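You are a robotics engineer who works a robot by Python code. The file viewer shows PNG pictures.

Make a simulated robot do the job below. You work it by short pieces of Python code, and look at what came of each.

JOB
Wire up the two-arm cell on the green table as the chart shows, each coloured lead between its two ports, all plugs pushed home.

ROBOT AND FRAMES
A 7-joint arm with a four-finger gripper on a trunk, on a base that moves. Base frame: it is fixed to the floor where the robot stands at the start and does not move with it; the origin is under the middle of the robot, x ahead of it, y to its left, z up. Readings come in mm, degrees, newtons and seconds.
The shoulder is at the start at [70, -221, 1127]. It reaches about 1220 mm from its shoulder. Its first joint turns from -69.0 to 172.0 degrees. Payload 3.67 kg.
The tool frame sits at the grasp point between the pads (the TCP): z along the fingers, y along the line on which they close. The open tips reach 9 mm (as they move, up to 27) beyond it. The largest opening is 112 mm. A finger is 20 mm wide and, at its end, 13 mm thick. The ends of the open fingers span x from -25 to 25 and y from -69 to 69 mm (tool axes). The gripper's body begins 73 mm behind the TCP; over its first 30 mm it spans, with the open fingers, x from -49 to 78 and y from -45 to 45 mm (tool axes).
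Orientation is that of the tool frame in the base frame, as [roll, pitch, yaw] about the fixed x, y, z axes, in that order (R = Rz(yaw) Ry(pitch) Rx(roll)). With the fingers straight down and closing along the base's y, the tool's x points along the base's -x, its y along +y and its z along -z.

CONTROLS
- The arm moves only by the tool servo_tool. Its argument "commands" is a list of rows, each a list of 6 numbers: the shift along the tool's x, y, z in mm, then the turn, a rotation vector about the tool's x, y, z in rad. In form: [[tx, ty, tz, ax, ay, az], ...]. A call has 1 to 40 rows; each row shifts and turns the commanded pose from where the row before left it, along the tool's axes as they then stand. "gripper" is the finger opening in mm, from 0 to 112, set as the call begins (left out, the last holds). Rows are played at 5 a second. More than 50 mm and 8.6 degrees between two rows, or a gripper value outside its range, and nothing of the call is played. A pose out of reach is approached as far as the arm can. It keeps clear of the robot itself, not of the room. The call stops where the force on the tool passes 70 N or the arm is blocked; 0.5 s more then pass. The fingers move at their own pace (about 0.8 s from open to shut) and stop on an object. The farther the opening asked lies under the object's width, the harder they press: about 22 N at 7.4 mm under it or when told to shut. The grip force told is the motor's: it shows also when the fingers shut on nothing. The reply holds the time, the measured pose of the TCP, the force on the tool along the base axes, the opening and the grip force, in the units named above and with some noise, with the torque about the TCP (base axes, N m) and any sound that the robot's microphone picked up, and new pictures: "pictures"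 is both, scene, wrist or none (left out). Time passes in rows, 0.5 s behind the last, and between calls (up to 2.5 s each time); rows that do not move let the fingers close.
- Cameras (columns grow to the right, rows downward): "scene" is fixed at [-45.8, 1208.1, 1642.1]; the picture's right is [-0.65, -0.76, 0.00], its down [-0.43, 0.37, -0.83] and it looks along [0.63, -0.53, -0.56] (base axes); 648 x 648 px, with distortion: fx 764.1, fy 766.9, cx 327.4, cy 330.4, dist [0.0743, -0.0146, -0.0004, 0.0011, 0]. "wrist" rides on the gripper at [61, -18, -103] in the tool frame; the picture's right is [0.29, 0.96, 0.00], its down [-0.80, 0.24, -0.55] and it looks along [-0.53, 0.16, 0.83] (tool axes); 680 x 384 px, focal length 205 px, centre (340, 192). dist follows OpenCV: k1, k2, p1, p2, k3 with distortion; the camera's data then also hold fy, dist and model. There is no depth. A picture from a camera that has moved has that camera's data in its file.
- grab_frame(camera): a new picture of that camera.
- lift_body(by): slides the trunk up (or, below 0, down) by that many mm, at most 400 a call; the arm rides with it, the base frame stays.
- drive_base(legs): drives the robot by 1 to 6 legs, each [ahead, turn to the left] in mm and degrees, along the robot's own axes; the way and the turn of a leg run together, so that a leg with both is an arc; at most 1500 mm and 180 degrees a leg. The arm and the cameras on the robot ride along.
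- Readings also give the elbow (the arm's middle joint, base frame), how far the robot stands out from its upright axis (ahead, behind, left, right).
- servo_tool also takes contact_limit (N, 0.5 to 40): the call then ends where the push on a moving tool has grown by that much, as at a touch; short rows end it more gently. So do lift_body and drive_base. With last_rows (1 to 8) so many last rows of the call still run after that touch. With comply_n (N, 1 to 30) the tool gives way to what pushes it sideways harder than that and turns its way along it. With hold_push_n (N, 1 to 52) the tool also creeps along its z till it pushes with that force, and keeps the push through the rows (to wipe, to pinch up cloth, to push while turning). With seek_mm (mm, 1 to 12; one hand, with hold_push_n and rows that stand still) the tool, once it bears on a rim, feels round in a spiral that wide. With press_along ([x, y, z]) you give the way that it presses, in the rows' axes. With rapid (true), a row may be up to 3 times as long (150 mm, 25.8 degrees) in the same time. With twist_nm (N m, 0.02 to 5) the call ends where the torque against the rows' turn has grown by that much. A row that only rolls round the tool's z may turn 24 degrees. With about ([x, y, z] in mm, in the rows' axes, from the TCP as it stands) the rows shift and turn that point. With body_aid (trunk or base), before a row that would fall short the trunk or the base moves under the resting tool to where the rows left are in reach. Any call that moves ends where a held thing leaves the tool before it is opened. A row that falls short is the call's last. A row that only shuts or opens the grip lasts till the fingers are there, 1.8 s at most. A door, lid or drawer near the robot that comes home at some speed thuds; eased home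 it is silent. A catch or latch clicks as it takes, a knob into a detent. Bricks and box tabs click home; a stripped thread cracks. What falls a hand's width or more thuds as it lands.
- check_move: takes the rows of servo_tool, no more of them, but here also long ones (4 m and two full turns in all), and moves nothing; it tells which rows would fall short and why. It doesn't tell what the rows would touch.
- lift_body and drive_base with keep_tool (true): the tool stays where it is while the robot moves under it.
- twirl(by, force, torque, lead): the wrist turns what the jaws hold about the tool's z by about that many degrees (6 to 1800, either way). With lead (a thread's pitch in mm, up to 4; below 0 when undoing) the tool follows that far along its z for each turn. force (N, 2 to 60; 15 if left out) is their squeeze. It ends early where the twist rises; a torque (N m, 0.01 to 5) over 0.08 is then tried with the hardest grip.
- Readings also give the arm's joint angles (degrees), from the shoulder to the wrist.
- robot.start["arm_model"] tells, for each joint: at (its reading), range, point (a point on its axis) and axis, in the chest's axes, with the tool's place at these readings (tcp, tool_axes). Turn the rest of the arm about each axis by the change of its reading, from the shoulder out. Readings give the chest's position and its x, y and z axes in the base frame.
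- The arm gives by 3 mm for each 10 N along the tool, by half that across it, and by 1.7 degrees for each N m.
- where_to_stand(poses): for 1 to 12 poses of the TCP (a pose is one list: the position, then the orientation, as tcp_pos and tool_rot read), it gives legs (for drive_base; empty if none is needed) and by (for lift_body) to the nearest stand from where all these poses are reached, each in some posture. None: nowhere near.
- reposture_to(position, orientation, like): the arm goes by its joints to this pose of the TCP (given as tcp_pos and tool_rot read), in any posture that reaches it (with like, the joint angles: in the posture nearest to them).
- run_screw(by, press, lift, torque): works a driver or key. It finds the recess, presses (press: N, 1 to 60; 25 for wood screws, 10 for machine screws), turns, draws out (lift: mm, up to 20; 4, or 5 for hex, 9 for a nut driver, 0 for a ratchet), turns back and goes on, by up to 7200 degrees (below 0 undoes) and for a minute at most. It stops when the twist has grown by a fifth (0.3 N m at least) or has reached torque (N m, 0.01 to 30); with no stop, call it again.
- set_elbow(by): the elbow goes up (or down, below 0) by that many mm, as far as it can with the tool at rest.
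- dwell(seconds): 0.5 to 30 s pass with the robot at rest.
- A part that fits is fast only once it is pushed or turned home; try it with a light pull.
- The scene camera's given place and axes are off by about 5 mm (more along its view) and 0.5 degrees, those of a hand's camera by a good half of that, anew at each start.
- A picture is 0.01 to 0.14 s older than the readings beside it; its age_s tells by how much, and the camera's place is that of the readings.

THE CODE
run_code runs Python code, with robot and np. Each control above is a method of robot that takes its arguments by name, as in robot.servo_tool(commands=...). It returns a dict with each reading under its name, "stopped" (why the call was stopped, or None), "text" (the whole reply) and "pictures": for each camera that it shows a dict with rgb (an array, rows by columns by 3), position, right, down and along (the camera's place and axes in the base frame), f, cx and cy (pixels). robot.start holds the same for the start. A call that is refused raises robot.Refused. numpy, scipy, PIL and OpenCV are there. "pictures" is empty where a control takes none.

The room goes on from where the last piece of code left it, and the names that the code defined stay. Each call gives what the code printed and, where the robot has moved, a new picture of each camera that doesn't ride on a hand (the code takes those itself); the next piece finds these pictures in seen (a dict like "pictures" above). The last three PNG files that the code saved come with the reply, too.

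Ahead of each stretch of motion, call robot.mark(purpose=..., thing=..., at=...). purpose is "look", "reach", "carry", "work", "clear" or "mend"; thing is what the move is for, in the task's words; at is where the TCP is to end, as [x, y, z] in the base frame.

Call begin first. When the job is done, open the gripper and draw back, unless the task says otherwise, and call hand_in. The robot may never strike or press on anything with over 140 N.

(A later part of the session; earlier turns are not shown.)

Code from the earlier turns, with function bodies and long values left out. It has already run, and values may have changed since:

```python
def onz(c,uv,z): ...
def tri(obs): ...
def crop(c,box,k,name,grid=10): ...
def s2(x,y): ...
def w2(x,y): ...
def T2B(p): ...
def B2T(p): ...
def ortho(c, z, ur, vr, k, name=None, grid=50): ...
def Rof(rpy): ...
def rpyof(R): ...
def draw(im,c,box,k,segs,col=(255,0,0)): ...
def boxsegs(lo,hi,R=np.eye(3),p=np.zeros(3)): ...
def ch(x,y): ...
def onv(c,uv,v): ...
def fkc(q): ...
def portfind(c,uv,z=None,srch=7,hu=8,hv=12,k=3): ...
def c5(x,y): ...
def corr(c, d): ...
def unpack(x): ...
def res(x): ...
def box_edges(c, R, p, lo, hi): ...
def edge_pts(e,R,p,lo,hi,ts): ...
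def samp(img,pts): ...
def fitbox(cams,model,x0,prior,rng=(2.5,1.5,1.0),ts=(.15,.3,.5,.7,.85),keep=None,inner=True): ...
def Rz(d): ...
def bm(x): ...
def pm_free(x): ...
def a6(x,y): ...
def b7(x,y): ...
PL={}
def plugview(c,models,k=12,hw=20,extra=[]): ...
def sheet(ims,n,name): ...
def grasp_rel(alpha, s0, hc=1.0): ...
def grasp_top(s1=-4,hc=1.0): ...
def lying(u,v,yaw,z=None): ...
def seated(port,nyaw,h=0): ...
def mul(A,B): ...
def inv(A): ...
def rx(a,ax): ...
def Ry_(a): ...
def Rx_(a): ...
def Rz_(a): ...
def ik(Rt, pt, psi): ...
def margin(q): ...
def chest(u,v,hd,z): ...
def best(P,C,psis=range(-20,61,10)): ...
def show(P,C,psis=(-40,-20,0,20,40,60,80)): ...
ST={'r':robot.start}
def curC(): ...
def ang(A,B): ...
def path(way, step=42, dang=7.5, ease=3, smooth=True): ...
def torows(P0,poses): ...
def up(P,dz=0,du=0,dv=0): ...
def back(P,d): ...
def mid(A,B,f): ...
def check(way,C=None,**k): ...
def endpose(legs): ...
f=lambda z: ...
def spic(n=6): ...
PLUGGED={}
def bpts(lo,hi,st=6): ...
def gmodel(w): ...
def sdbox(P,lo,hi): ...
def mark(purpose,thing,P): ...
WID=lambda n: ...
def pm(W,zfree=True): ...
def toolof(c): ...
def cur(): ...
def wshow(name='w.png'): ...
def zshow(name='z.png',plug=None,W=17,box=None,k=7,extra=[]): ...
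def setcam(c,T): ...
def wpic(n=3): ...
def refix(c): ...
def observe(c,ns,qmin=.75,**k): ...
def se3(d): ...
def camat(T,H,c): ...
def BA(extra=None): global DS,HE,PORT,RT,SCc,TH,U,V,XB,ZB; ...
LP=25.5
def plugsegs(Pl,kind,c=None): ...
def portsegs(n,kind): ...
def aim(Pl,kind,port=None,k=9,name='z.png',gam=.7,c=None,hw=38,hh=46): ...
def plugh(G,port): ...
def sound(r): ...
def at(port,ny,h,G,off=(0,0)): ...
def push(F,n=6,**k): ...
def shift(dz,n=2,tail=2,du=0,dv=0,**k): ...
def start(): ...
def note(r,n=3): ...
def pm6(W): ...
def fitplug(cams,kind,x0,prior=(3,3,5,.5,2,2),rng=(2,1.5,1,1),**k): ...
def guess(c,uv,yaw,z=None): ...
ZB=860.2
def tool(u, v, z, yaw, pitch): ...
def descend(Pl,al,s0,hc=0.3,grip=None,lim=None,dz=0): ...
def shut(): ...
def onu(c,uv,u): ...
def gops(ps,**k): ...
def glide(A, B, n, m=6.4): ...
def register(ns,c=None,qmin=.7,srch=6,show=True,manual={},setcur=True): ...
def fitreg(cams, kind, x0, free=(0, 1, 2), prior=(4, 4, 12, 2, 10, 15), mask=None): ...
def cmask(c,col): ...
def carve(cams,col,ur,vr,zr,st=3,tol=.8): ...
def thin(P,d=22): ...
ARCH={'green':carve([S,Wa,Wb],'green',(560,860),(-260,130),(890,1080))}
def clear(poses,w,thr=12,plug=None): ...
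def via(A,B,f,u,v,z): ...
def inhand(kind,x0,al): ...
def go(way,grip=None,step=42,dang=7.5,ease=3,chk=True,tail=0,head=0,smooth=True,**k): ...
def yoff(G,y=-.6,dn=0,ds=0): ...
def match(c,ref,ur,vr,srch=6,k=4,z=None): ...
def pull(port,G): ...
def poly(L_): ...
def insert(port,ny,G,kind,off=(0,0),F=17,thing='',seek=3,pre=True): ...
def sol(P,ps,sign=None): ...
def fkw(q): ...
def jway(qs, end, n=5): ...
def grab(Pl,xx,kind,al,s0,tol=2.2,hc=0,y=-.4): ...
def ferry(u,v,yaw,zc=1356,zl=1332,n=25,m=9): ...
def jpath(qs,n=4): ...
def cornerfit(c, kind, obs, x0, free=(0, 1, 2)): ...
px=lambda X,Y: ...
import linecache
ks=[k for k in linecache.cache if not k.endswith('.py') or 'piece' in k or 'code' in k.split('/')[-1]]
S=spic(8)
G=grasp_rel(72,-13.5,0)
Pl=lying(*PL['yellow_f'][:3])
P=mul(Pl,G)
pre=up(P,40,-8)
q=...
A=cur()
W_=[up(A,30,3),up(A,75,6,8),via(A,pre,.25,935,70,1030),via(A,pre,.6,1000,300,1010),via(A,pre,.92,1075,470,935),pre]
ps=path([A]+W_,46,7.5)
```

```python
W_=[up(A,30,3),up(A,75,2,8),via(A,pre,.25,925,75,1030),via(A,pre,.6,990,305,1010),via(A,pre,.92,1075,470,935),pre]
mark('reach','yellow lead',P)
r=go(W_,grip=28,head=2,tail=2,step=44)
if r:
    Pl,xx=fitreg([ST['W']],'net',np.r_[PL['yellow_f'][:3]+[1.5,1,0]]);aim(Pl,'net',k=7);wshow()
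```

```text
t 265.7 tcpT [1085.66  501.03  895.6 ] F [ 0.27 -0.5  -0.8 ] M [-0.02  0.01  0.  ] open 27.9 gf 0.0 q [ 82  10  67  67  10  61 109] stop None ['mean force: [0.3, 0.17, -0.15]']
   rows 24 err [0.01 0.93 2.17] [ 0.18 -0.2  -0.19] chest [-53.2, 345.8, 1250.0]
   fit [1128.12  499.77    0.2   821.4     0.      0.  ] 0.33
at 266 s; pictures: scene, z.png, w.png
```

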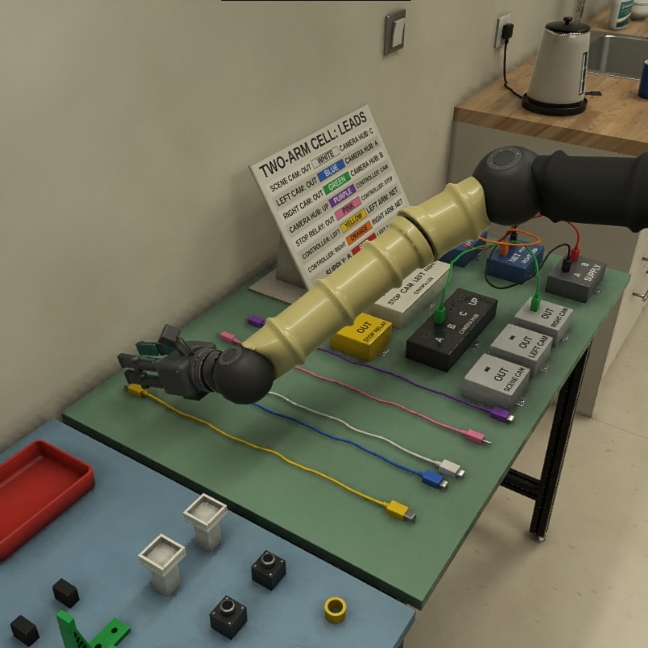

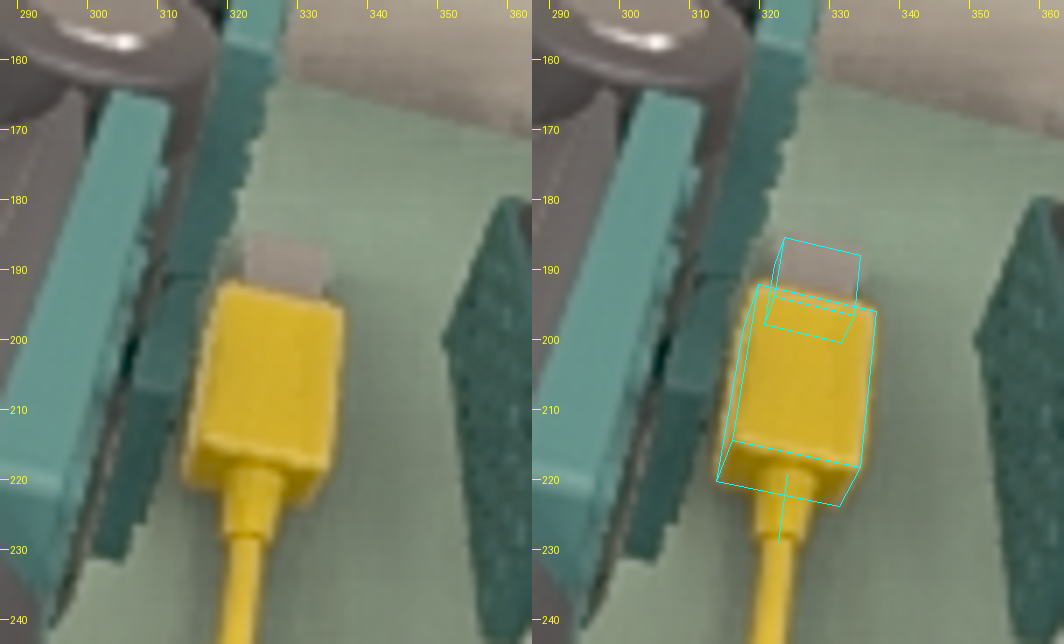

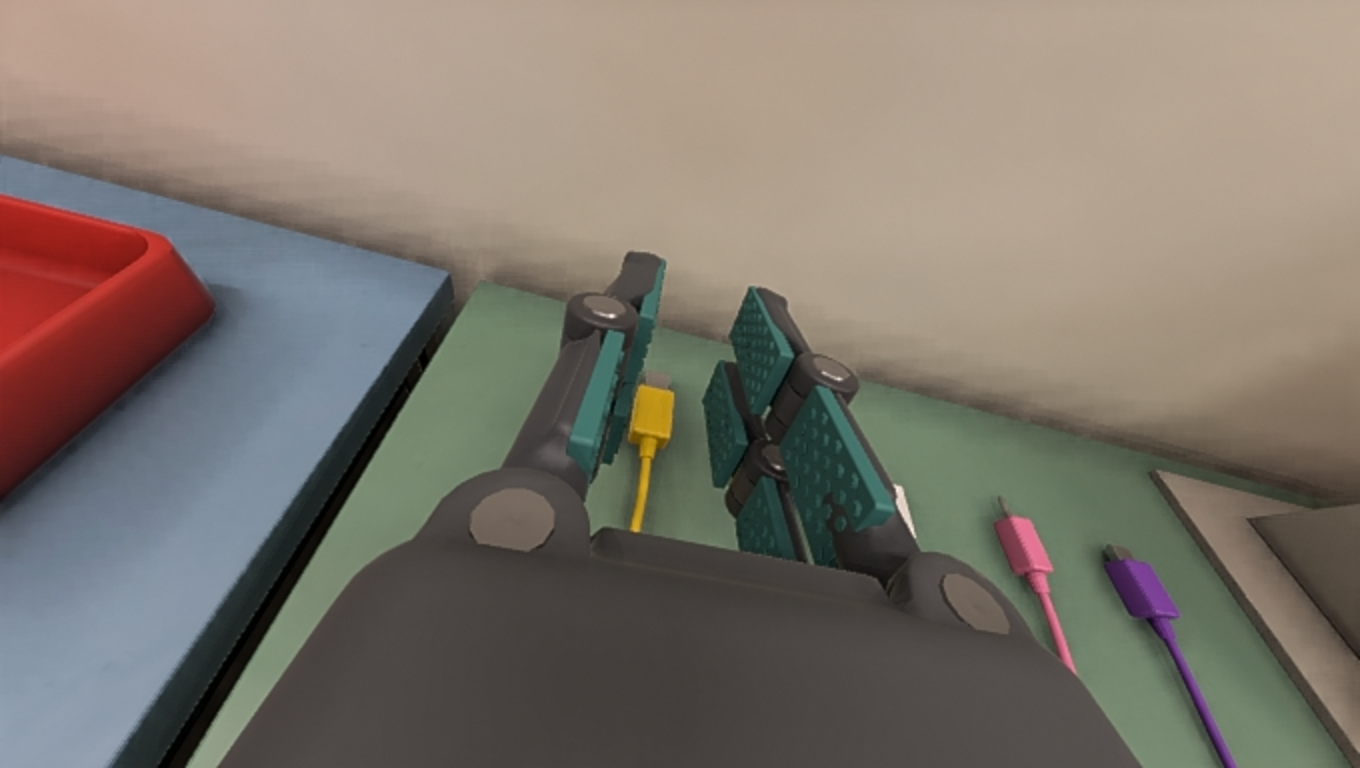

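```python
G=grab(Pl,xx,'net',72,-13.5,y=0)
```

```text
t 267.4 tcpT [1096.2   499.98  853.  ] F [-0.51  0.05  0.7 ] M [-0.02  0.02  0.03] open 27.9 gf 0.0 q [ 80   8  66  62   7  57 111] stop None ['mean force: [0.19, 0.49, -0.01]']
   rows 8 err [-0.75  0.32 -0.43] [-0.07 -0.2  -0.11] chest [-53.3, 345.9, 1250.0]
   fit [1127.48  500.06    0.11  821.4     0.      0.  ] 0.33
   corner in plug frame [-13.72  -0.07  -5.99] yaw off 0.1
t 268.2 tcpT [1096.49  499.9   852.7 ] F [ 0.63 -1.02 -0.6 ] M [ 0.   -0.02  0.02] open 18.1 gf 22.0 q [ 80   8  66  62   7  57 111] stop None ['mean force: [-0.05, 0.09, 0.18]']
at 268 s; pictures: scene, z0.png, z.png
```

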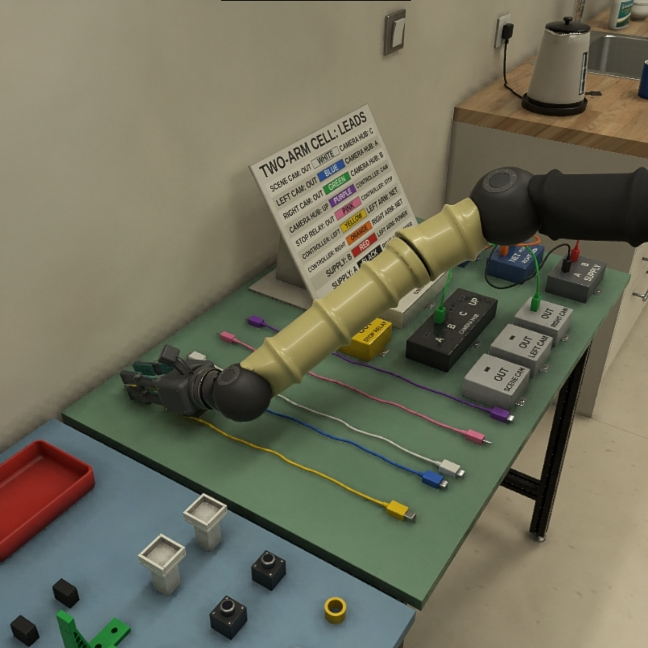

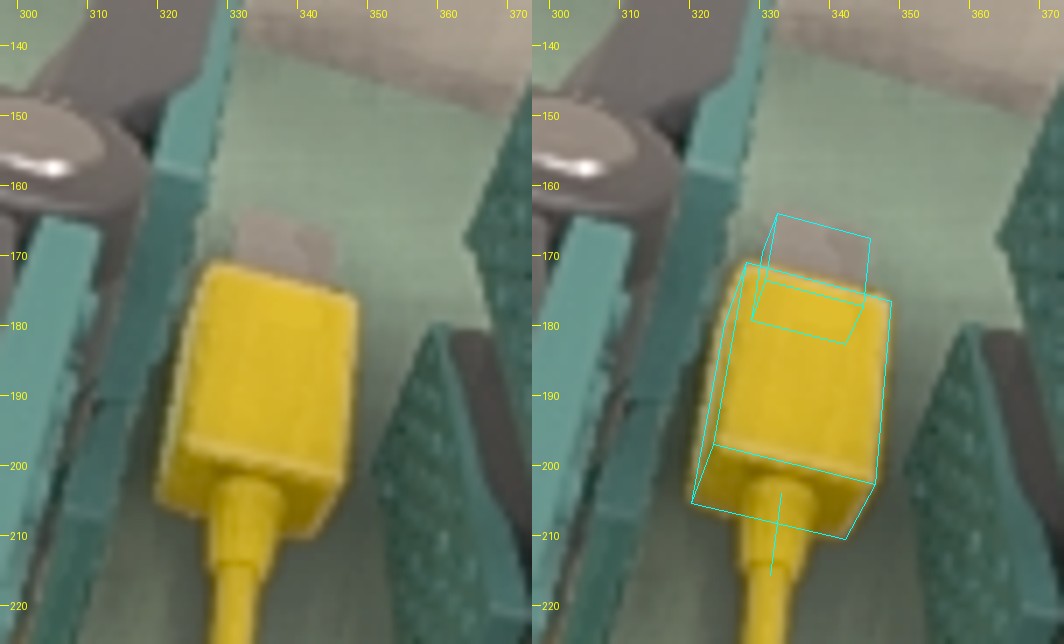

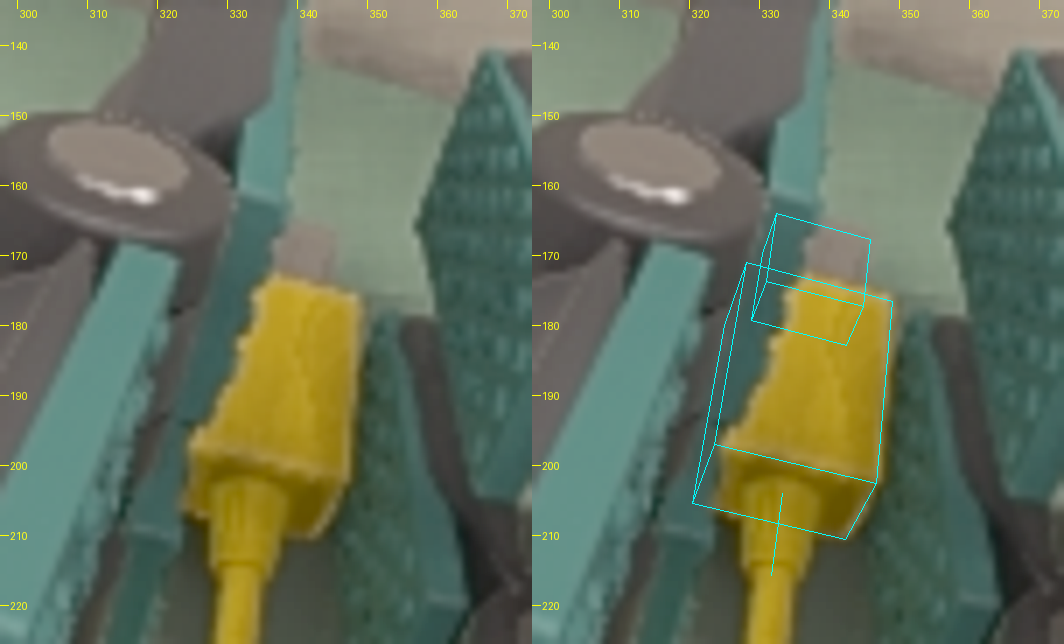

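```python
G=yoff(G,.1)
B=tool(615,427,1272,283,62)
way=[up(cur(),45,-8),tool(1051,499,990,0,24),tool(947,489,1148,-20,36),tool(770,457,1256,-50,51),B]
ps=path([start()]+way,36,6.5,4)+glide(B,up(B,42),11,3);print(len(ps))
L_=tool(860,113,1354,252,62)
E=up(at('Lnet',0,18,G),0,24)
full=ps+path([ps[-1],L_,tool(875,-70,1215,266,74),tool(905,-165,1085,302,92),tool(935,-212,985,350,106),E],100,15,0)
t=robot.check_move(commands=torows(start(),full[1::2]+[full[-1]]))['text'];print(t)
print(clear(path(full[-12:],15,4),18,35,G))
if t.startswith('every'):
    mark('carry','yellow lead to LEFT ARM NET',at('Lnet',0,1,G))
    gops(ps);S=spic(1);crop(S,(320,400,480,540),7,'s.png')
```

```text
34
every row is in reach
{('finger', 'plug Lpow'): 22.5, ('cam', 'chart'): 15.9, ('finger', 'Larm'): 28.7, ('finger', 'arch red'): 16.9, ('link', 'arch red'): 30.3, ('plug', 'arch red'): 30.8}
t 275.5 tcpT [ 613.3   425.28 1312.2 ] F [-0.24  0.59 -0.2 ] M [-0.03 -0.   -0.04] open 18.1 gf 22.2 q [144  12  61 108 128  94 155] stop None []
   rows 34 err [-1.7  -1.72 -1.8 ]
at 275 s; pictures: scene, s.png
```

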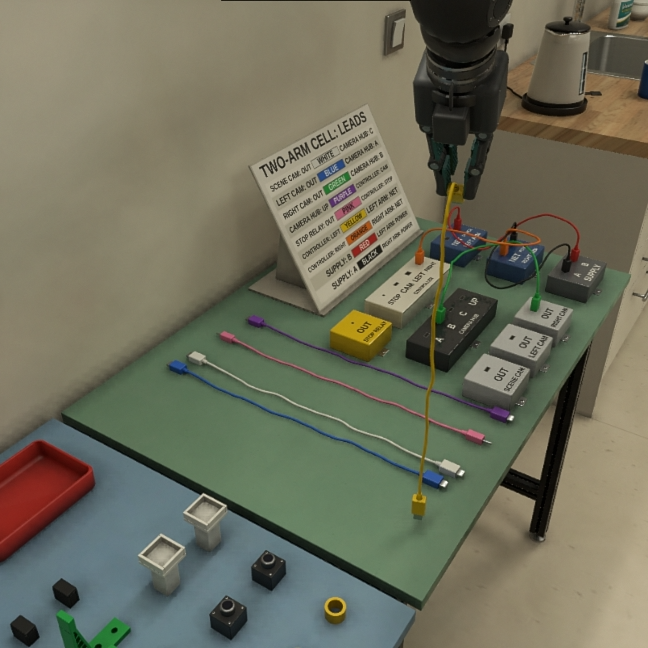

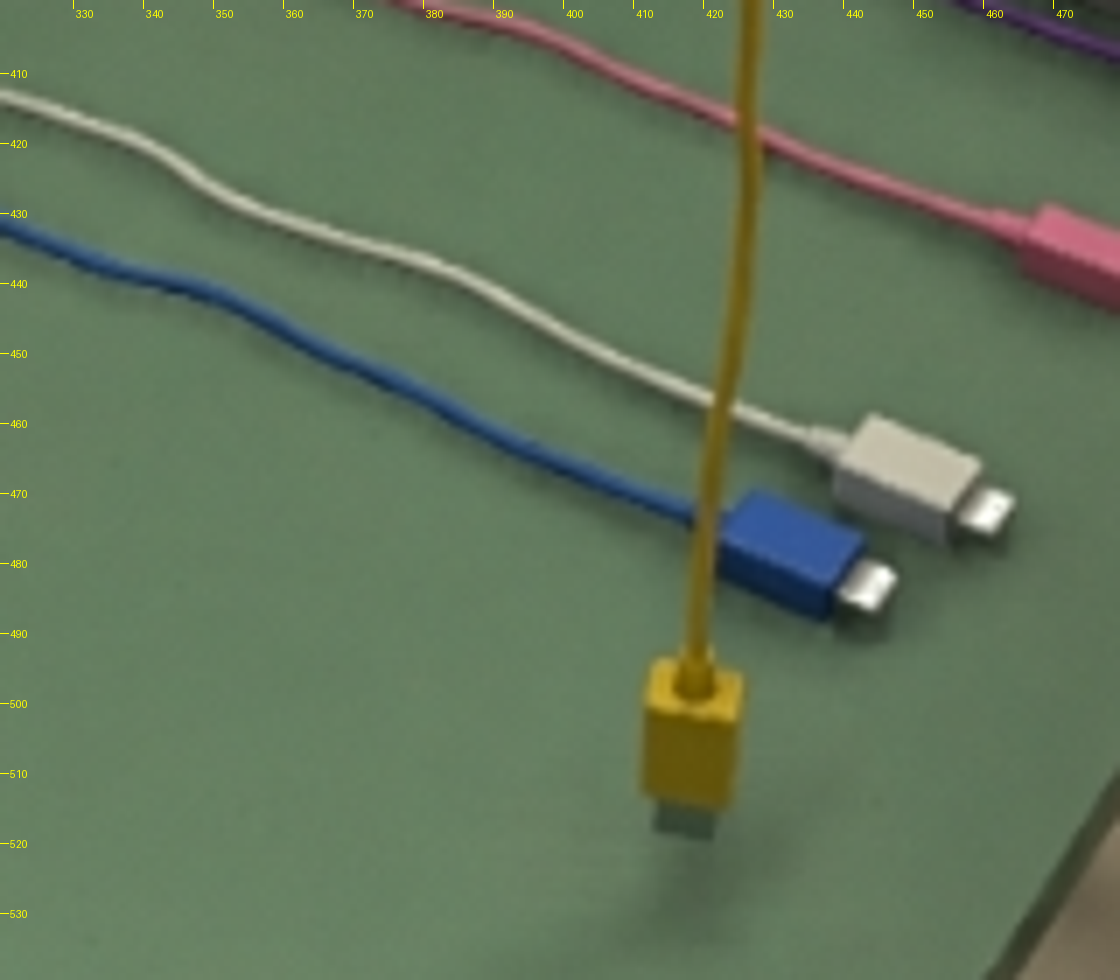

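```python
print([B2T(onz(S,(399,536),z)).round()-[620,470,1314] for z in(830,840,850)])
print([B2T(onz(S,(417.3,519),z)).round()-[613.3,425.3,1312] for z in(830,840,850)])
ims=[]
for i in range(6):
    s1=spic(1);ims.append(crop(s1,(390,480,450,535),4,None))
sheet(ims,6,'a.png');print(ST['r']['clock'])
```

```text
[array([ -24.,   66., -484.]), array([ -28.,   74., -474.]), array([ -32.,   82., -464.])]
[array([ -24.3,   71.7, -482. ]), array([ -28.3,   79.7, -472. ]), array([ -31.3,   88.7, -462. ])]
275.5
at 275 s; pictures: a.png
```

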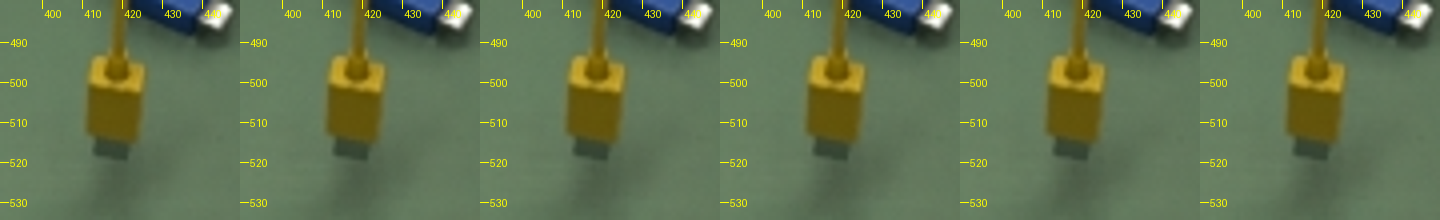

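```python
ferry(870,102,260)
S=spic(3);crop(S,(310,270,420,370),10,'a.png',10)
```

```text
t 282.9 tcpT [ 867.89  102.88 1330.5 ] F [ 0.44 -0.97 -0.2 ] M [ 0.   -0.02 -0.02] open 18.1 gf 22.1 q [140  27  39  83 117  99 136] stop None []
   rows 34 err [-2.11  0.88 -1.5 ]
at 283 s; pictures: scene, a.png
```

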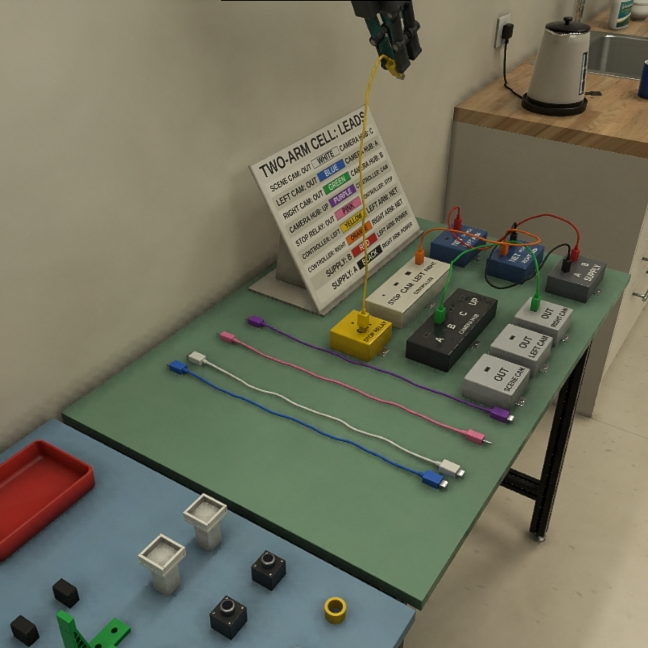

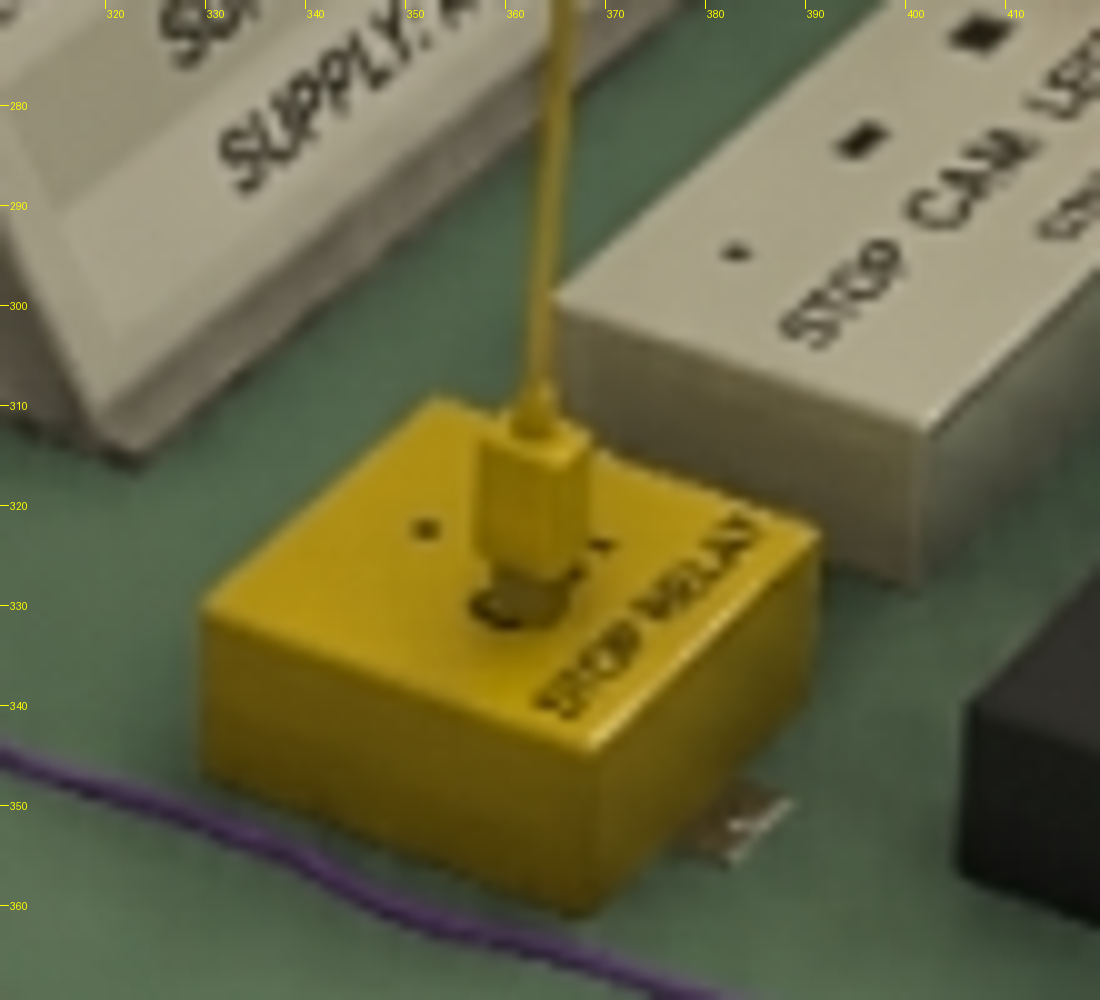

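```python
E=up(at('Lnet',0,20,G),0,4)
way=[tool(870,42,1296,260,64),tool(878,-75,1215,266,74),tool(900,-165,1085,302,92),tool(922,-212,985,350,106),E]
ps=path([start()]+way,26,6,4);print(len(ps),B2T(E[1]),clear(ps,18,30,G));print(clear(path([E,at('Lnet',0,15,G),at('Lnet',0,0,G)],5),28,30,G))
go(way,step=26,dang=6,ease=4,tail=3)
wshow();S=spic();crop(S,(330,190,560,350),5,'s.png');aim(mul(cur(),inv(G)),'net','Lnet',k=7)
```

```text
30 [ 921.79 -221.4   911.59] {('finger', 'plug Lpow'): 19.1, ('finger', 'Larm'): 24.4, ('link', 'plug Lpow'): 29.4, ('finger', 'arch red'): 2.0, ('link', 'arch red'): 13.5, ('plug', 'arch red'): 12.3}
{('finger', 'Larm'): 4.3, ('finger', 'plug Lpow'): 14.1, ('link', 'plug Lpow'): 9.3, ('cam', 'chart'): 27.6, ('finger', 'arch red'): 3.8, ('link', 'arch red'): 4.3, ('plug', 'arch red'): 10.3}
t 289.6 tcpT [ 921.85 -220.61  910.7 ] F [ 0.74 -0.32  0.8 ] M [ 0.01  0.01 -0.02] open 18.1 gf 22.1 q [101  48  46  52 120  85   1] stop None ['mean force: [0.11, 0.52, 0.24]']
   rows 33 err [ 0.07  0.79 -0.89] [0.05 0.   0.15] chest [-51.9, 345.0, 1247.4]
at 290 s; pictures: scene, w.png, s.png, z.png
```

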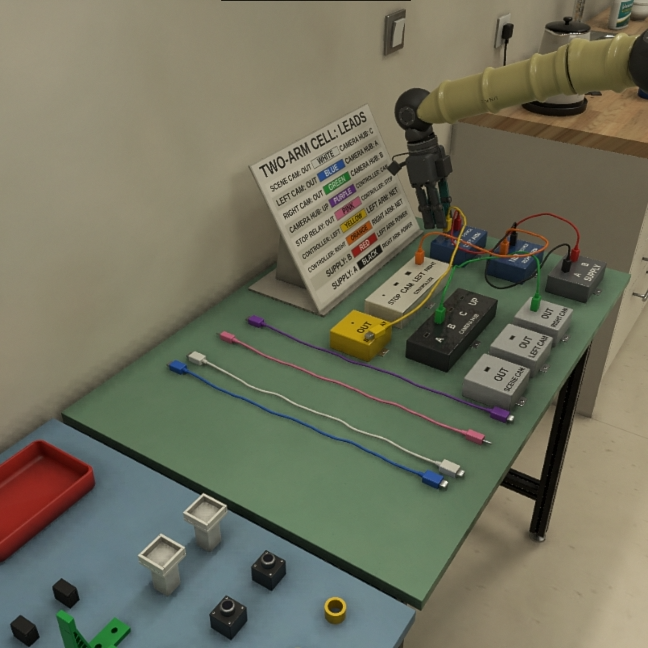

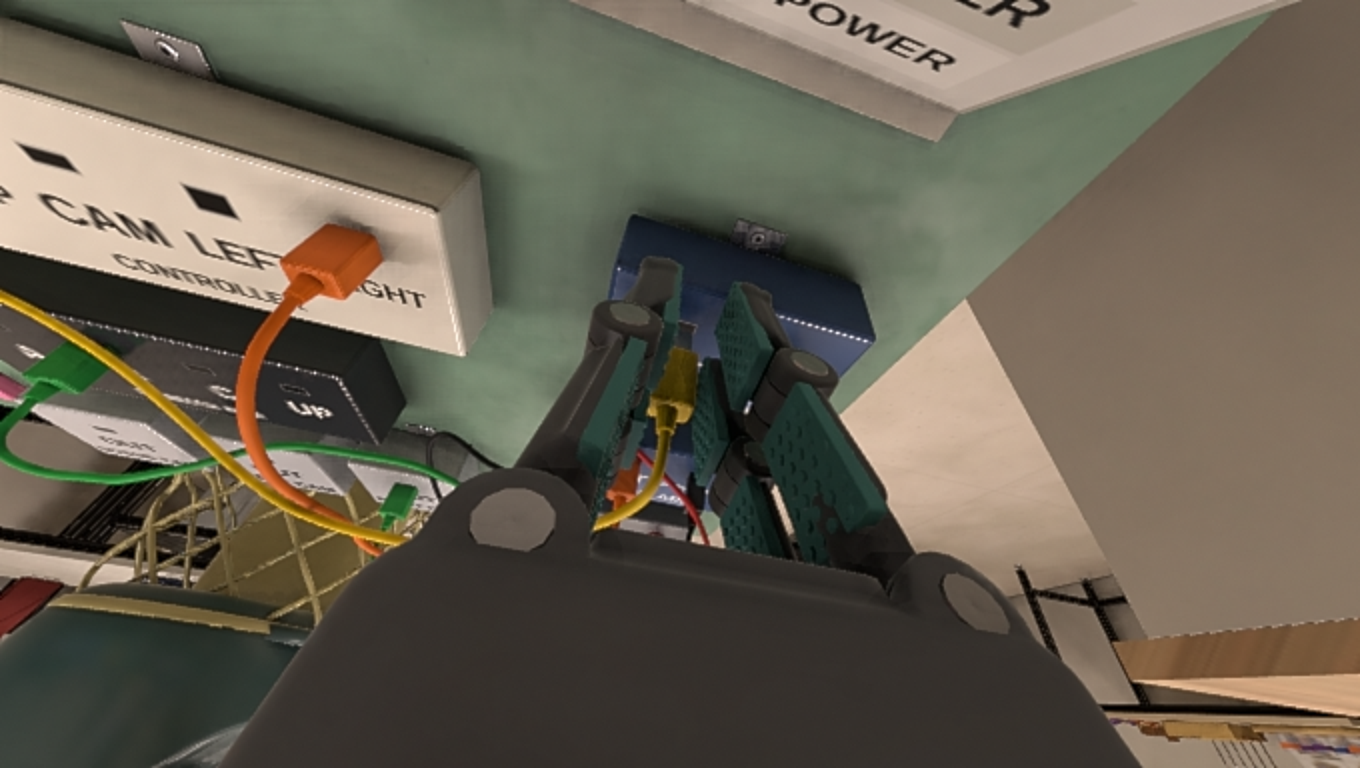

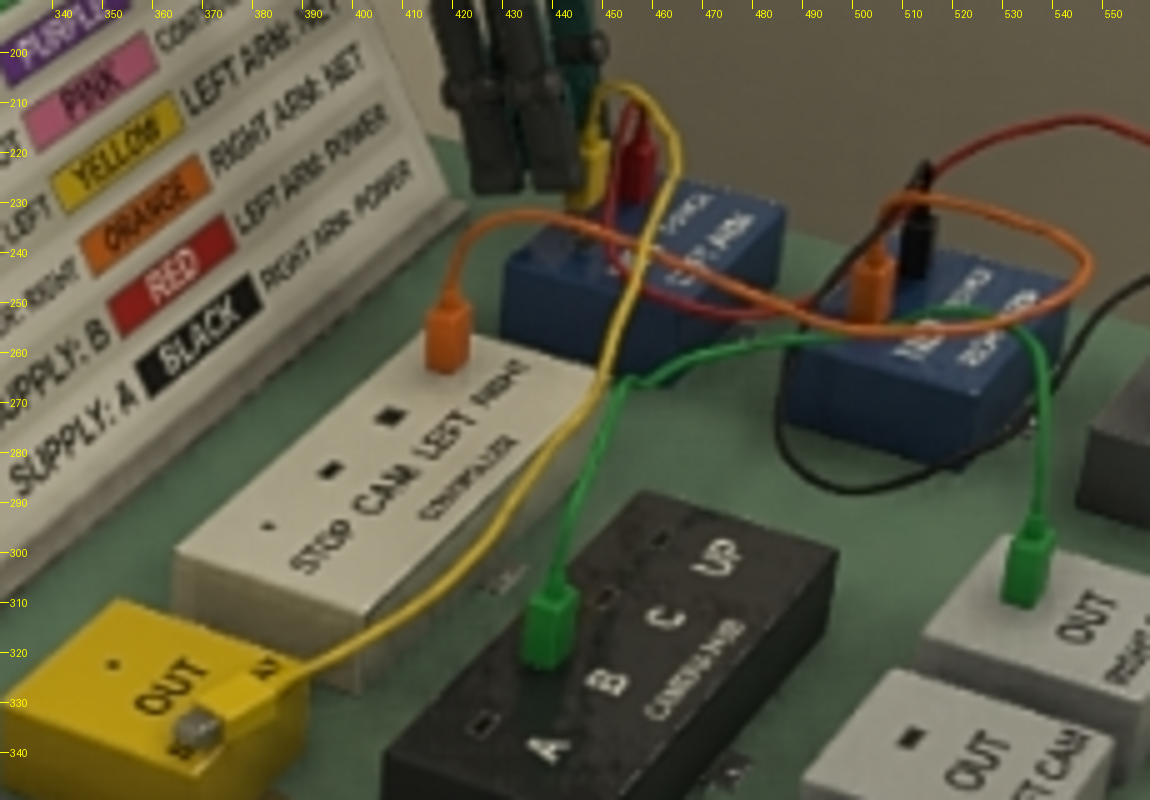

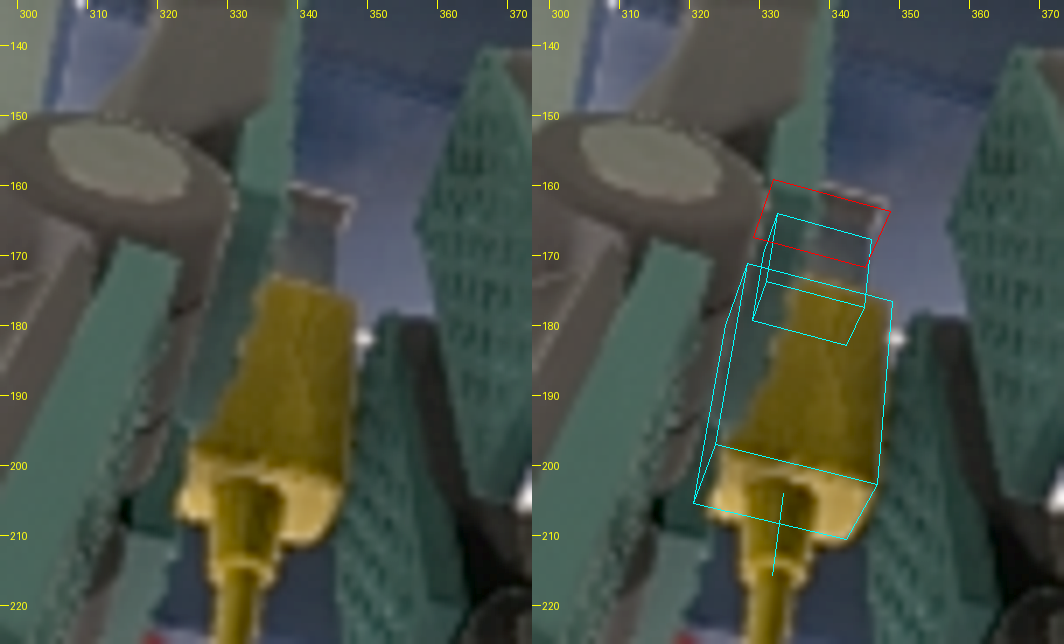

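```python
ok=insert('Lnet',0,G,'net',off=(.9,0),thing='yellow lead plug into LEFT ARM NET')
aim(mul(cur(),inv(G)),'net','Lnet',k=7)
S=spic(8);crop(S,(340,295,410,355),14,'s.png',5)
```

```text
t 290.3 tcpT [ 918.88 -221.5   904.8 ] F [0.12 0.07 0.7 ] M [-0.04 -0.01  0.01] open 18.1 gf 22.2 q [100  48  46  53 120  85   2] stop None []
   rows 2 err [ 0.19 -0.1  -1.29] [0.05 0.   0.15] chest [-51.7, 345.0, 1247.4]
t 293.9 tcpT [ 919.43 -222.08  891.2 ] F [-1.33  1.13  0.7 ] M [-0.01  0.03 -0.03] open 18.1 gf 21.7 q [ 98  46  46  48 121  87  -1] stop stopped in row 3: it sank and bears again, or is held from two sides; the commanded pose is now the measured one ['mean force: [0.69, -0.17, 6.09]', 'the tool went since the first touch: [1.8, 0.6, -10.0]', 'heard: snap', 'stopped in row 3: it sank and bears again, or is held from two sides; the commanded pose is now the measured one']
   plug face rel. port [ 0.09 -0.86  0.97]
t 294.8 tcpT [ 919.38 -222.27  891.3 ] F [-3.42  1.12 -6.9 ] M [ 0.05 -0.08 -0.08] open 18.1 gf 22.5 q [ 98  46  46  49 121  87  -1] stop None ['mean force: [-4.7, 1.16, -6.07]']
   plug face rel. port [ 0.09 -0.99  1.02]
HOME
at 295 s; pictures: scene, z.png, s.png
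```

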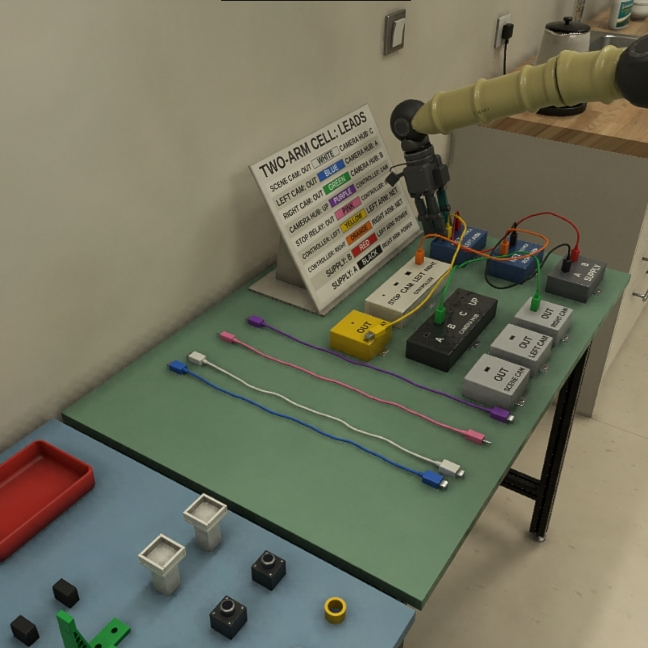

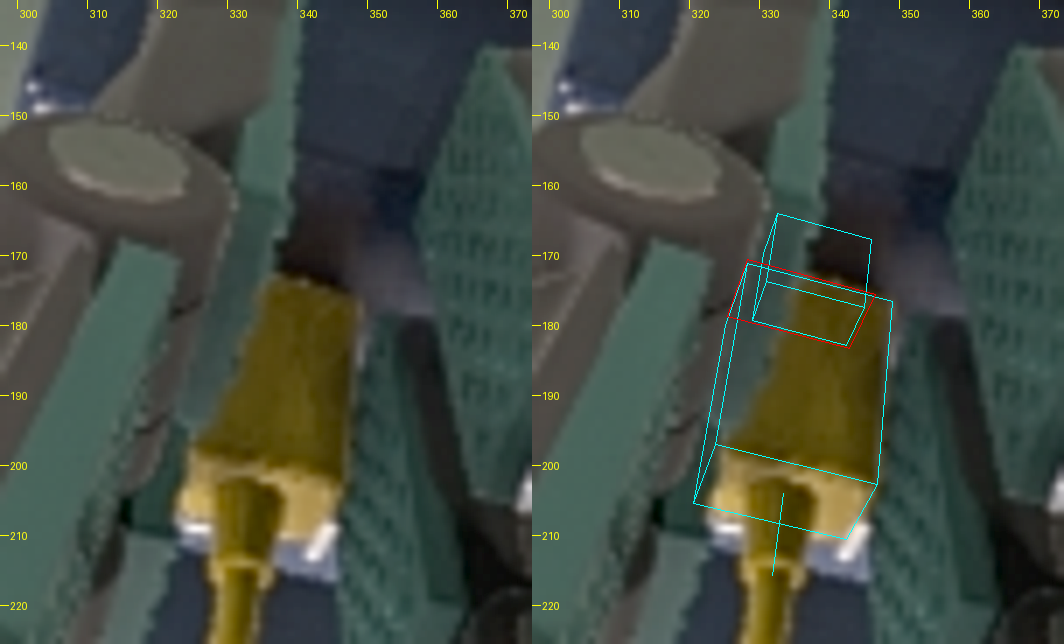

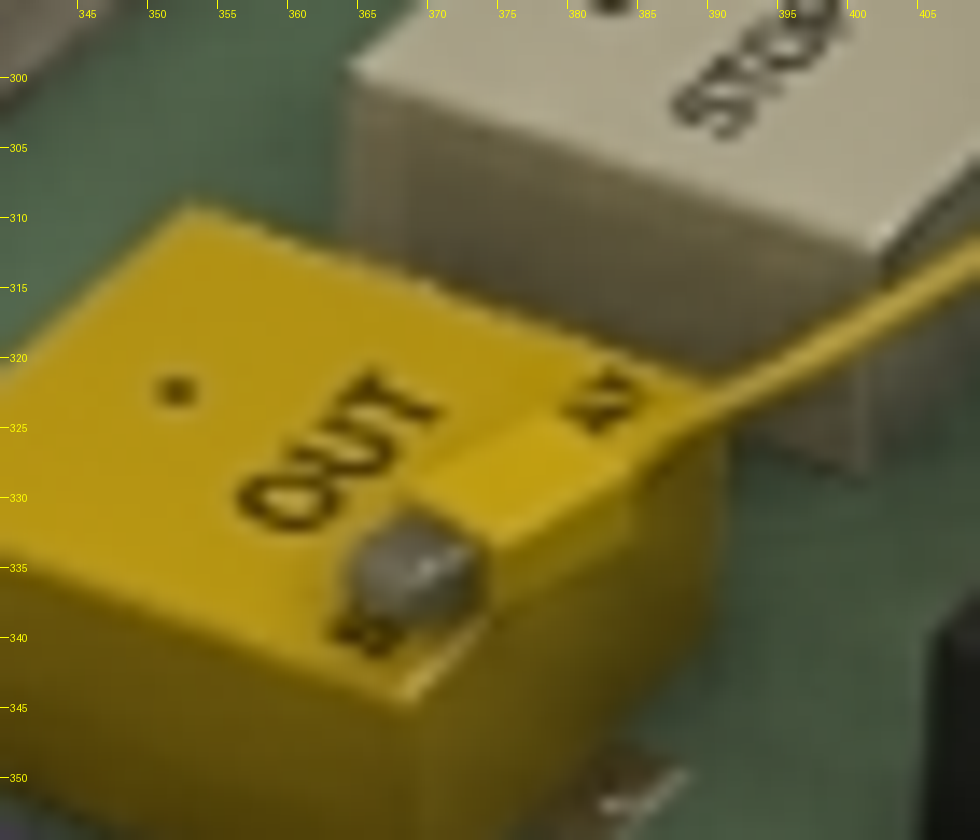

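```python
PLUGGED['Lnet']='yellow'
obs=[((0,8.2,5.2),(374.5,333.7)),((0,-8.2,5.2),(368.3,329.3)),((-LP,8.2,5.2),(384.5,328.3)),((-LP,-8.2,5.2),(378,324.3)),((-LP,8.2,-5.2),(384.5,333))]
Pl,xx=cornerfit(S,'net',obs,[842,195,70,ZB]);aim(Pl,'net',c=S,name='z1.png',k=12,hw=22,hh=20)
ctr=xx[:2]-13.5*np.array([np.cos(np.radians(xx[2])),np.sin(np.radians(xx[2]))]);print(ctr)
def turned(xx,yw,s=13.5):
    ctr=np.array(xx[:2])-s*np.array([np.cos(np.radians(xx[2])),np.sin(np.radians(xx[2]))])
    return lying(*(ctr+s*np.array([np.cos(np.radians(yw)),np.sin(np.radians(yw))])),yw,xx[3])
for yw in (74,78,82,86):
  for al in (72,66):
    P=mul(turned(xx,yw),grasp_rel(al,-13.5,0));print(yw,al,B2T(P[1]),clear([P],30,thr=20))
P=mul(turned(xx,82),grasp_rel(72,-13.5,0))
for ps in (60,80,90,100): print(ps,None if (q:=sol(P,ps,1)) is None else q.round())
```

```text
cornerfit [839.83 193.34  74.81 860.2    0.     0.  ] [ 0.  -0.1 -0.3  0.3  0.2 -0.1  0.2 -0.  -0.1 -0.  -0.1 -0.1  0.1]
[836.3  180.31]
74 72 [831.43 163.33 892.23] {('finger', 'relay'): 0.0, ('finger', 'hub'): 18.8, ('link', 'relay'): 10.1, ('link', 'hub'): 12.6, ('link', 'plug B'): 8.7, ('body', 'hub'): 11.1, ('body', 'ctl'): 11.1, ('body', 'plug B'): -4.8, ('link', 'arch green'): 12.0, ('body', 'arch green'): 0.9, ('wrist', 'arch green'): 1.3}
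74 66 [832.38 166.64 893.9 ] {('finger', 'relay'): 0.0, ('link', 'relay'): 13.6, ('link', 'hub'): 15.7, ('link', 'plug B'): 11.7, ('body', 'plug B'): 2.1, ('link', 'arch green'): 17.9, ('body', 'arch green'): 1.2, ('wrist', 'arch green'): 4.3}
78 72 [832.62 163.03 892.23] {('finger', 'relay'): 0.0, ('link', 'relay'): 10.1, ('link', 'hub'): 13.7, ('link', 'plug B'): 13.4, ('body', 'hub'): 11.1, ('body', 'ctl'): 11.1, ('body', 'plug B'): 2.4, ('link', 'arch green'): 14.8, ('body', 'arch green'): 4.4, ('wrist', 'arch green'): 3.5}
78 66 [833.34 166.4  893.9 ] {('finger', 'relay'): 0.0, ('link', 'relay'): 13.6, ('link', 'hub'): 16.6, ('link', 'plug B'): 14.7, ('body', 'plug B'): 5.0, ('body', 'arch green'): 7.4, ('wrist', 'arch green'): 1.6}
82 72 [833.84 162.81 892.23] {('finger', 'relay'): 0.0, ('link', 'relay'): 10.1, ('link', 'hub'): 15.1, ('link', 'plug B'): 19.6, ('body', 'hub'): 13.8, ('body', 'ctl'): 11.1, ('body', 'plug B'): 10.4, ('body', 'arch green'): 12.1, ('wrist', 'arch green'): 1.8}
82 66 [834.32 166.23 893.9 ] {('finger', 'relay'): 0.0, ('link', 'relay'): 13.6, ('link', 'hub'): 17.7, ('body', 'plug B'): 11.5, ('body', 'arch green'): 13.5, ('wrist', 'arch green'): 2.8}
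86 72 [835.06 162.69 892.23] {('finger', 'relay'): 0.0, ('link', 'relay'): 10.1, ('link', 'hub'): 16.7, ('body', 'hub'): 19.4, ('body', 'ctl'): 11.1, ('body', 'plug B'): 18.2, ('body', 'arch green'): 19.3, ('wrist', 'arch green'): 2.6}
86 66 [835.3  166.12 893.9 ] {('finger', 'relay'): 0.0, ('link', 'relay'): 13.6, ('link', 'hub'): 19.1, ('body', 'plug B'): 18.5, ('body', 'arch green'): 19.7, ('wrist', 'arch green'): 4.1}
60 [  95.   57.   49.   92. -164.   42. -126.]
80 [  69.   63.   86.   92.  166.   42. -103.]
90 [ 54.  62. 107.  92. 152.  44. -93.]
100 [ 41.  59. 125.  92. 139.  49. -84.]
at 295 s; pictures: z1.png
```

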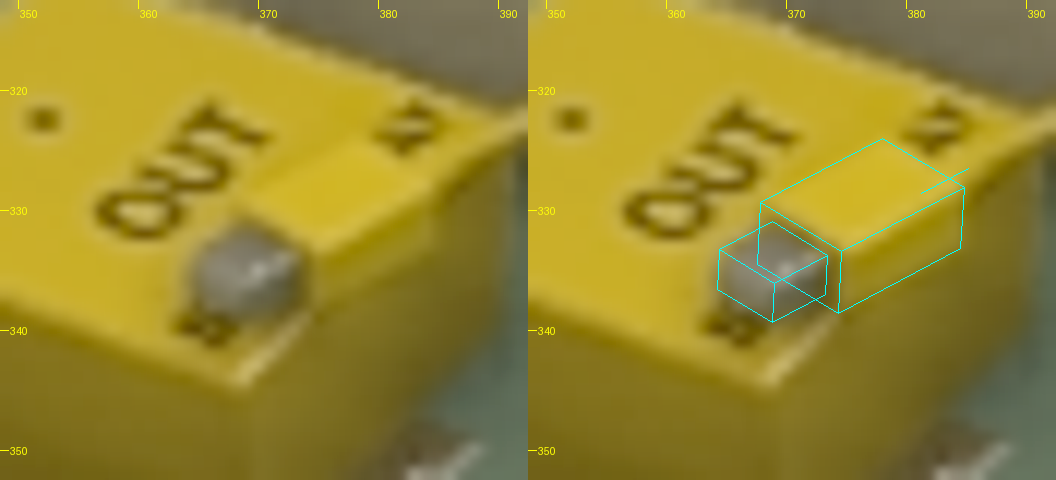

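```python
wshow()
```

```text
at 295 s; pictures: w.png
```

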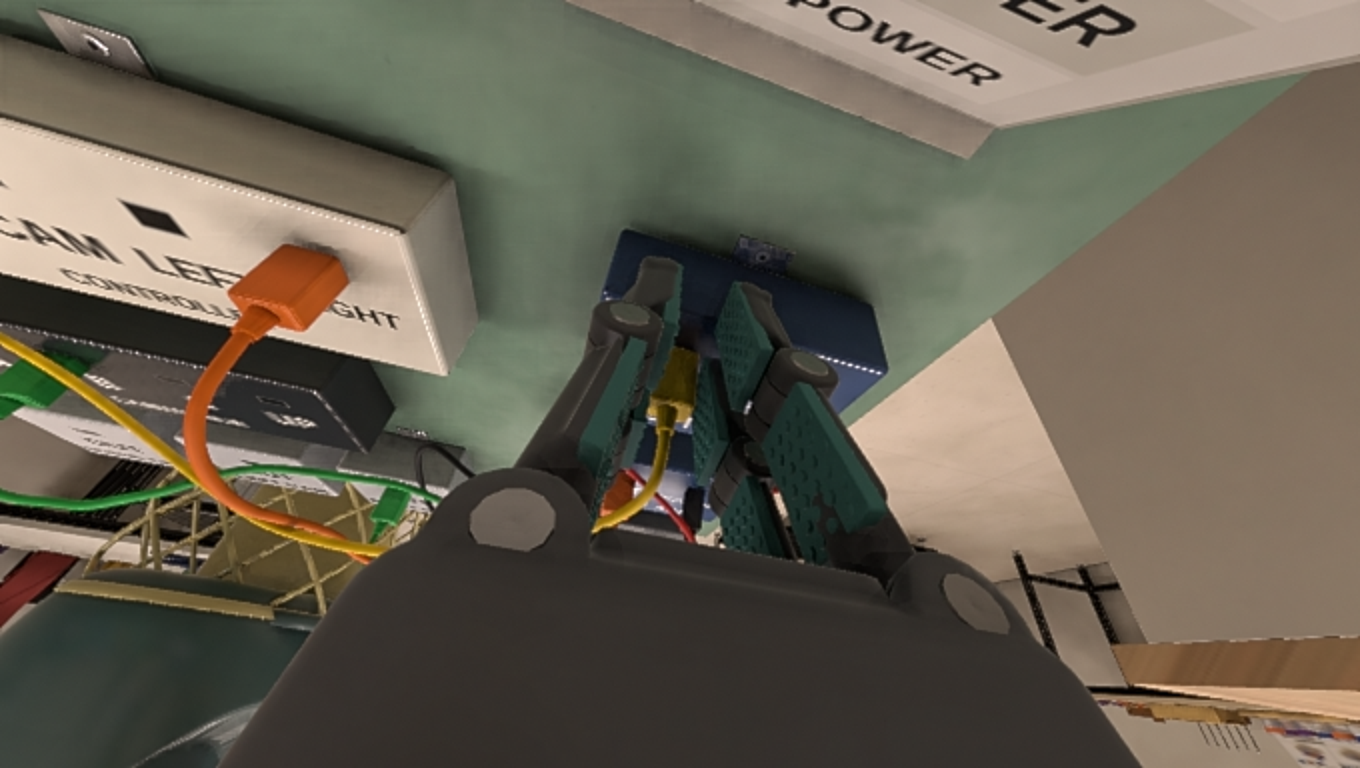

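```python
for col in ('yellow','orange','green'):
    A_=carve([S,ST['W']],col,(600,920),(-240,130),(840,1030),st=2.5,tol=.6);t=thin(A_,18);print(col,t[np.argsort(t[:,1])].round().astype(int).tolist())
```

```text
yellow [[862, -227, 905], [895, -223, 895], [890, -223, 885], [879, -220, 917], [867, -215, 918], [878, -209, 924], [855, -132, 941], [845, -116, 940], [836, -98, 938], [742, -78, 925], [805, -78, 932], [796, -33, 915], [802, 51, 878]]
orange [[767, -230, 869], [771, -226, 877], [770, -223, 871], [767, -222, 885], [761, -221, 874], [875, -216, 924], [865, -215, 913], [837, -114, 932], [904, -107, 877], [901, -107, 891], [897, -98, 864], [895, -97, 883], [835, -95, 933], [882, -93, 924], [858, -93, 932], [901, -92, 877], [871, -91, 929], [892, -90, 897], [889, -89, 871], [847, -89, 933], [900, -88, 871], [818, -87, 930], [771, -85, 924], [757, -84, 923], [800, -83, 927], [785, -83, 926], [810, -80, 930], [882, -80, 883], [884, -76, 869], [917, 88, 1017], [914, 98, 1019], [918, 104, 1012], [908, 116, 1022], [916, 119, 1011]]
green [[766, -115, 896], [776, -102, 898], [758, -101, 905], [783, -85, 900], [642, -81, 862], [645, -71, 860], [786, -64, 902], [635, -62, 861], [639, -60, 877], [636, -56, 898], [630, -51, 883], [631, -48, 867], [638, -48, 860], [787, -47, 906], [784, -27, 917], [778, -7, 926], [778, 8, 932], [773, 16, 931], [768, 34, 931], [773, 57, 885], [775, 61, 868], [767, 72, 881], [766, 72, 895], [764, 74, 866], [770, 83, 874], [756, 84, 881], [759, 88, 867], [750, 97, 877]]
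at 295 s; pictures: none, as the robot has not moved
```

```python
ARCH['green']=poly([(761.5,83.4,897),(766,55,920),(770,25,932),(778,0,930),(784,-27,917),(786,-60,903),(770,-108,897),(720,-125,905),(665,-95,925),(636,-58,905),(632,-52,897)])
ARCH['orange']=poly([(891.6,-91.3,897),(882,-93,924),(858,-93,932),(818,-87,930),(757,-84,923),(690,-110,915),(680,-160,915),(720,-205,920),(755,-220,915),(762,-222,897)])
ARCH['yellow']=poly([(892,-221,897),(878,-209,924),(855,-132,941),(836,-98,938),(808,-62,927),(796,-33,915),(802,51,878),(822,130,866)])
for al in (72,69,67,65):
    P=mul(turned(xx,85),grasp_rel(al,-14,0));G0=grasp_rel(al,-14,0)
    print(al,clear([P],30,thr=16));print('    ',clear([at('left',0,0,G0),at('left',0,0,grasp_rel(al-3.5,-14,0))],18,thr=30))
```

```text
72 {('finger', 'relay'): 0.0, ('link', 'relay'): 10.1, ('body', 'ctl'): 11.1, ('body', 'arch green'): 11.0, ('wrist', 'arch green'): 4.1, ('wrist', 'arch orange'): 2.9, ('link', 'arch yellow'): 10.7, ('body', 'arch yellow'): 1.3, ('wrist', 'arch yellow'): 3.2}
     {('finger', 'ctl'): 2.6, ('finger', 'plug right'): 19.0, ('link', 'plug right'): 13.2, ('cam', 'chart'): 19.0, ('finger', 'arch orange'): 28.0, ('link', 'arch orange'): 22.1}
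69 {('finger', 'relay'): 0.0, ('link', 'relay'): 11.9, ('body', 'arch green'): 11.3, ('wrist', 'arch green'): 12.1, ('wrist', 'arch orange'): 9.9, ('link', 'arch yellow'): 13.0, ('body', 'arch yellow'): 3.5, ('wrist', 'arch yellow'): 2.0}
     {('finger', 'ctl'): 1.0, ('finger', 'plug right'): 19.0, ('link', 'plug right'): 13.2, ('cam', 'chart'): 12.0, ('finger', 'arch orange'): 28.1, ('link', 'arch orange'): 22.5}
67 {('finger', 'relay'): 0.0, ('link', 'relay'): 13.0, ('body', 'arch green'): 11.4, ('link', 'arch yellow'): 14.5, ('body', 'arch yellow'): 6.7, ('wrist', 'arch yellow'): 5.7}
     {('finger', 'ctl'): 0.4, ('finger', 'plug right'): 19.0, ('link', 'plug right'): 13.2, ('cam', 'chart'): 7.4, ('finger', 'arch orange'): 28.2, ('link', 'arch orange'): 22.9}
65 {('finger', 'relay'): 0.0, ('link', 'relay'): 14.2, ('body', 'arch green'): 11.4, ('body', 'arch yellow'): 10.4, ('wrist', 'arch yellow'): 13.9}
     {('finger', 'ctl'): -0.3, ('finger', 'plug right'): 19.0, ('link', 'plug right'): 13.2, ('cam', 'chart'): 3.0, ('finger', 'table'): 28.9, ('finger', 'arch orange'): 28.3, ('link', 'arch orange'): 23.3}
at 295 s; pictures: none, as the robot has not moved
```

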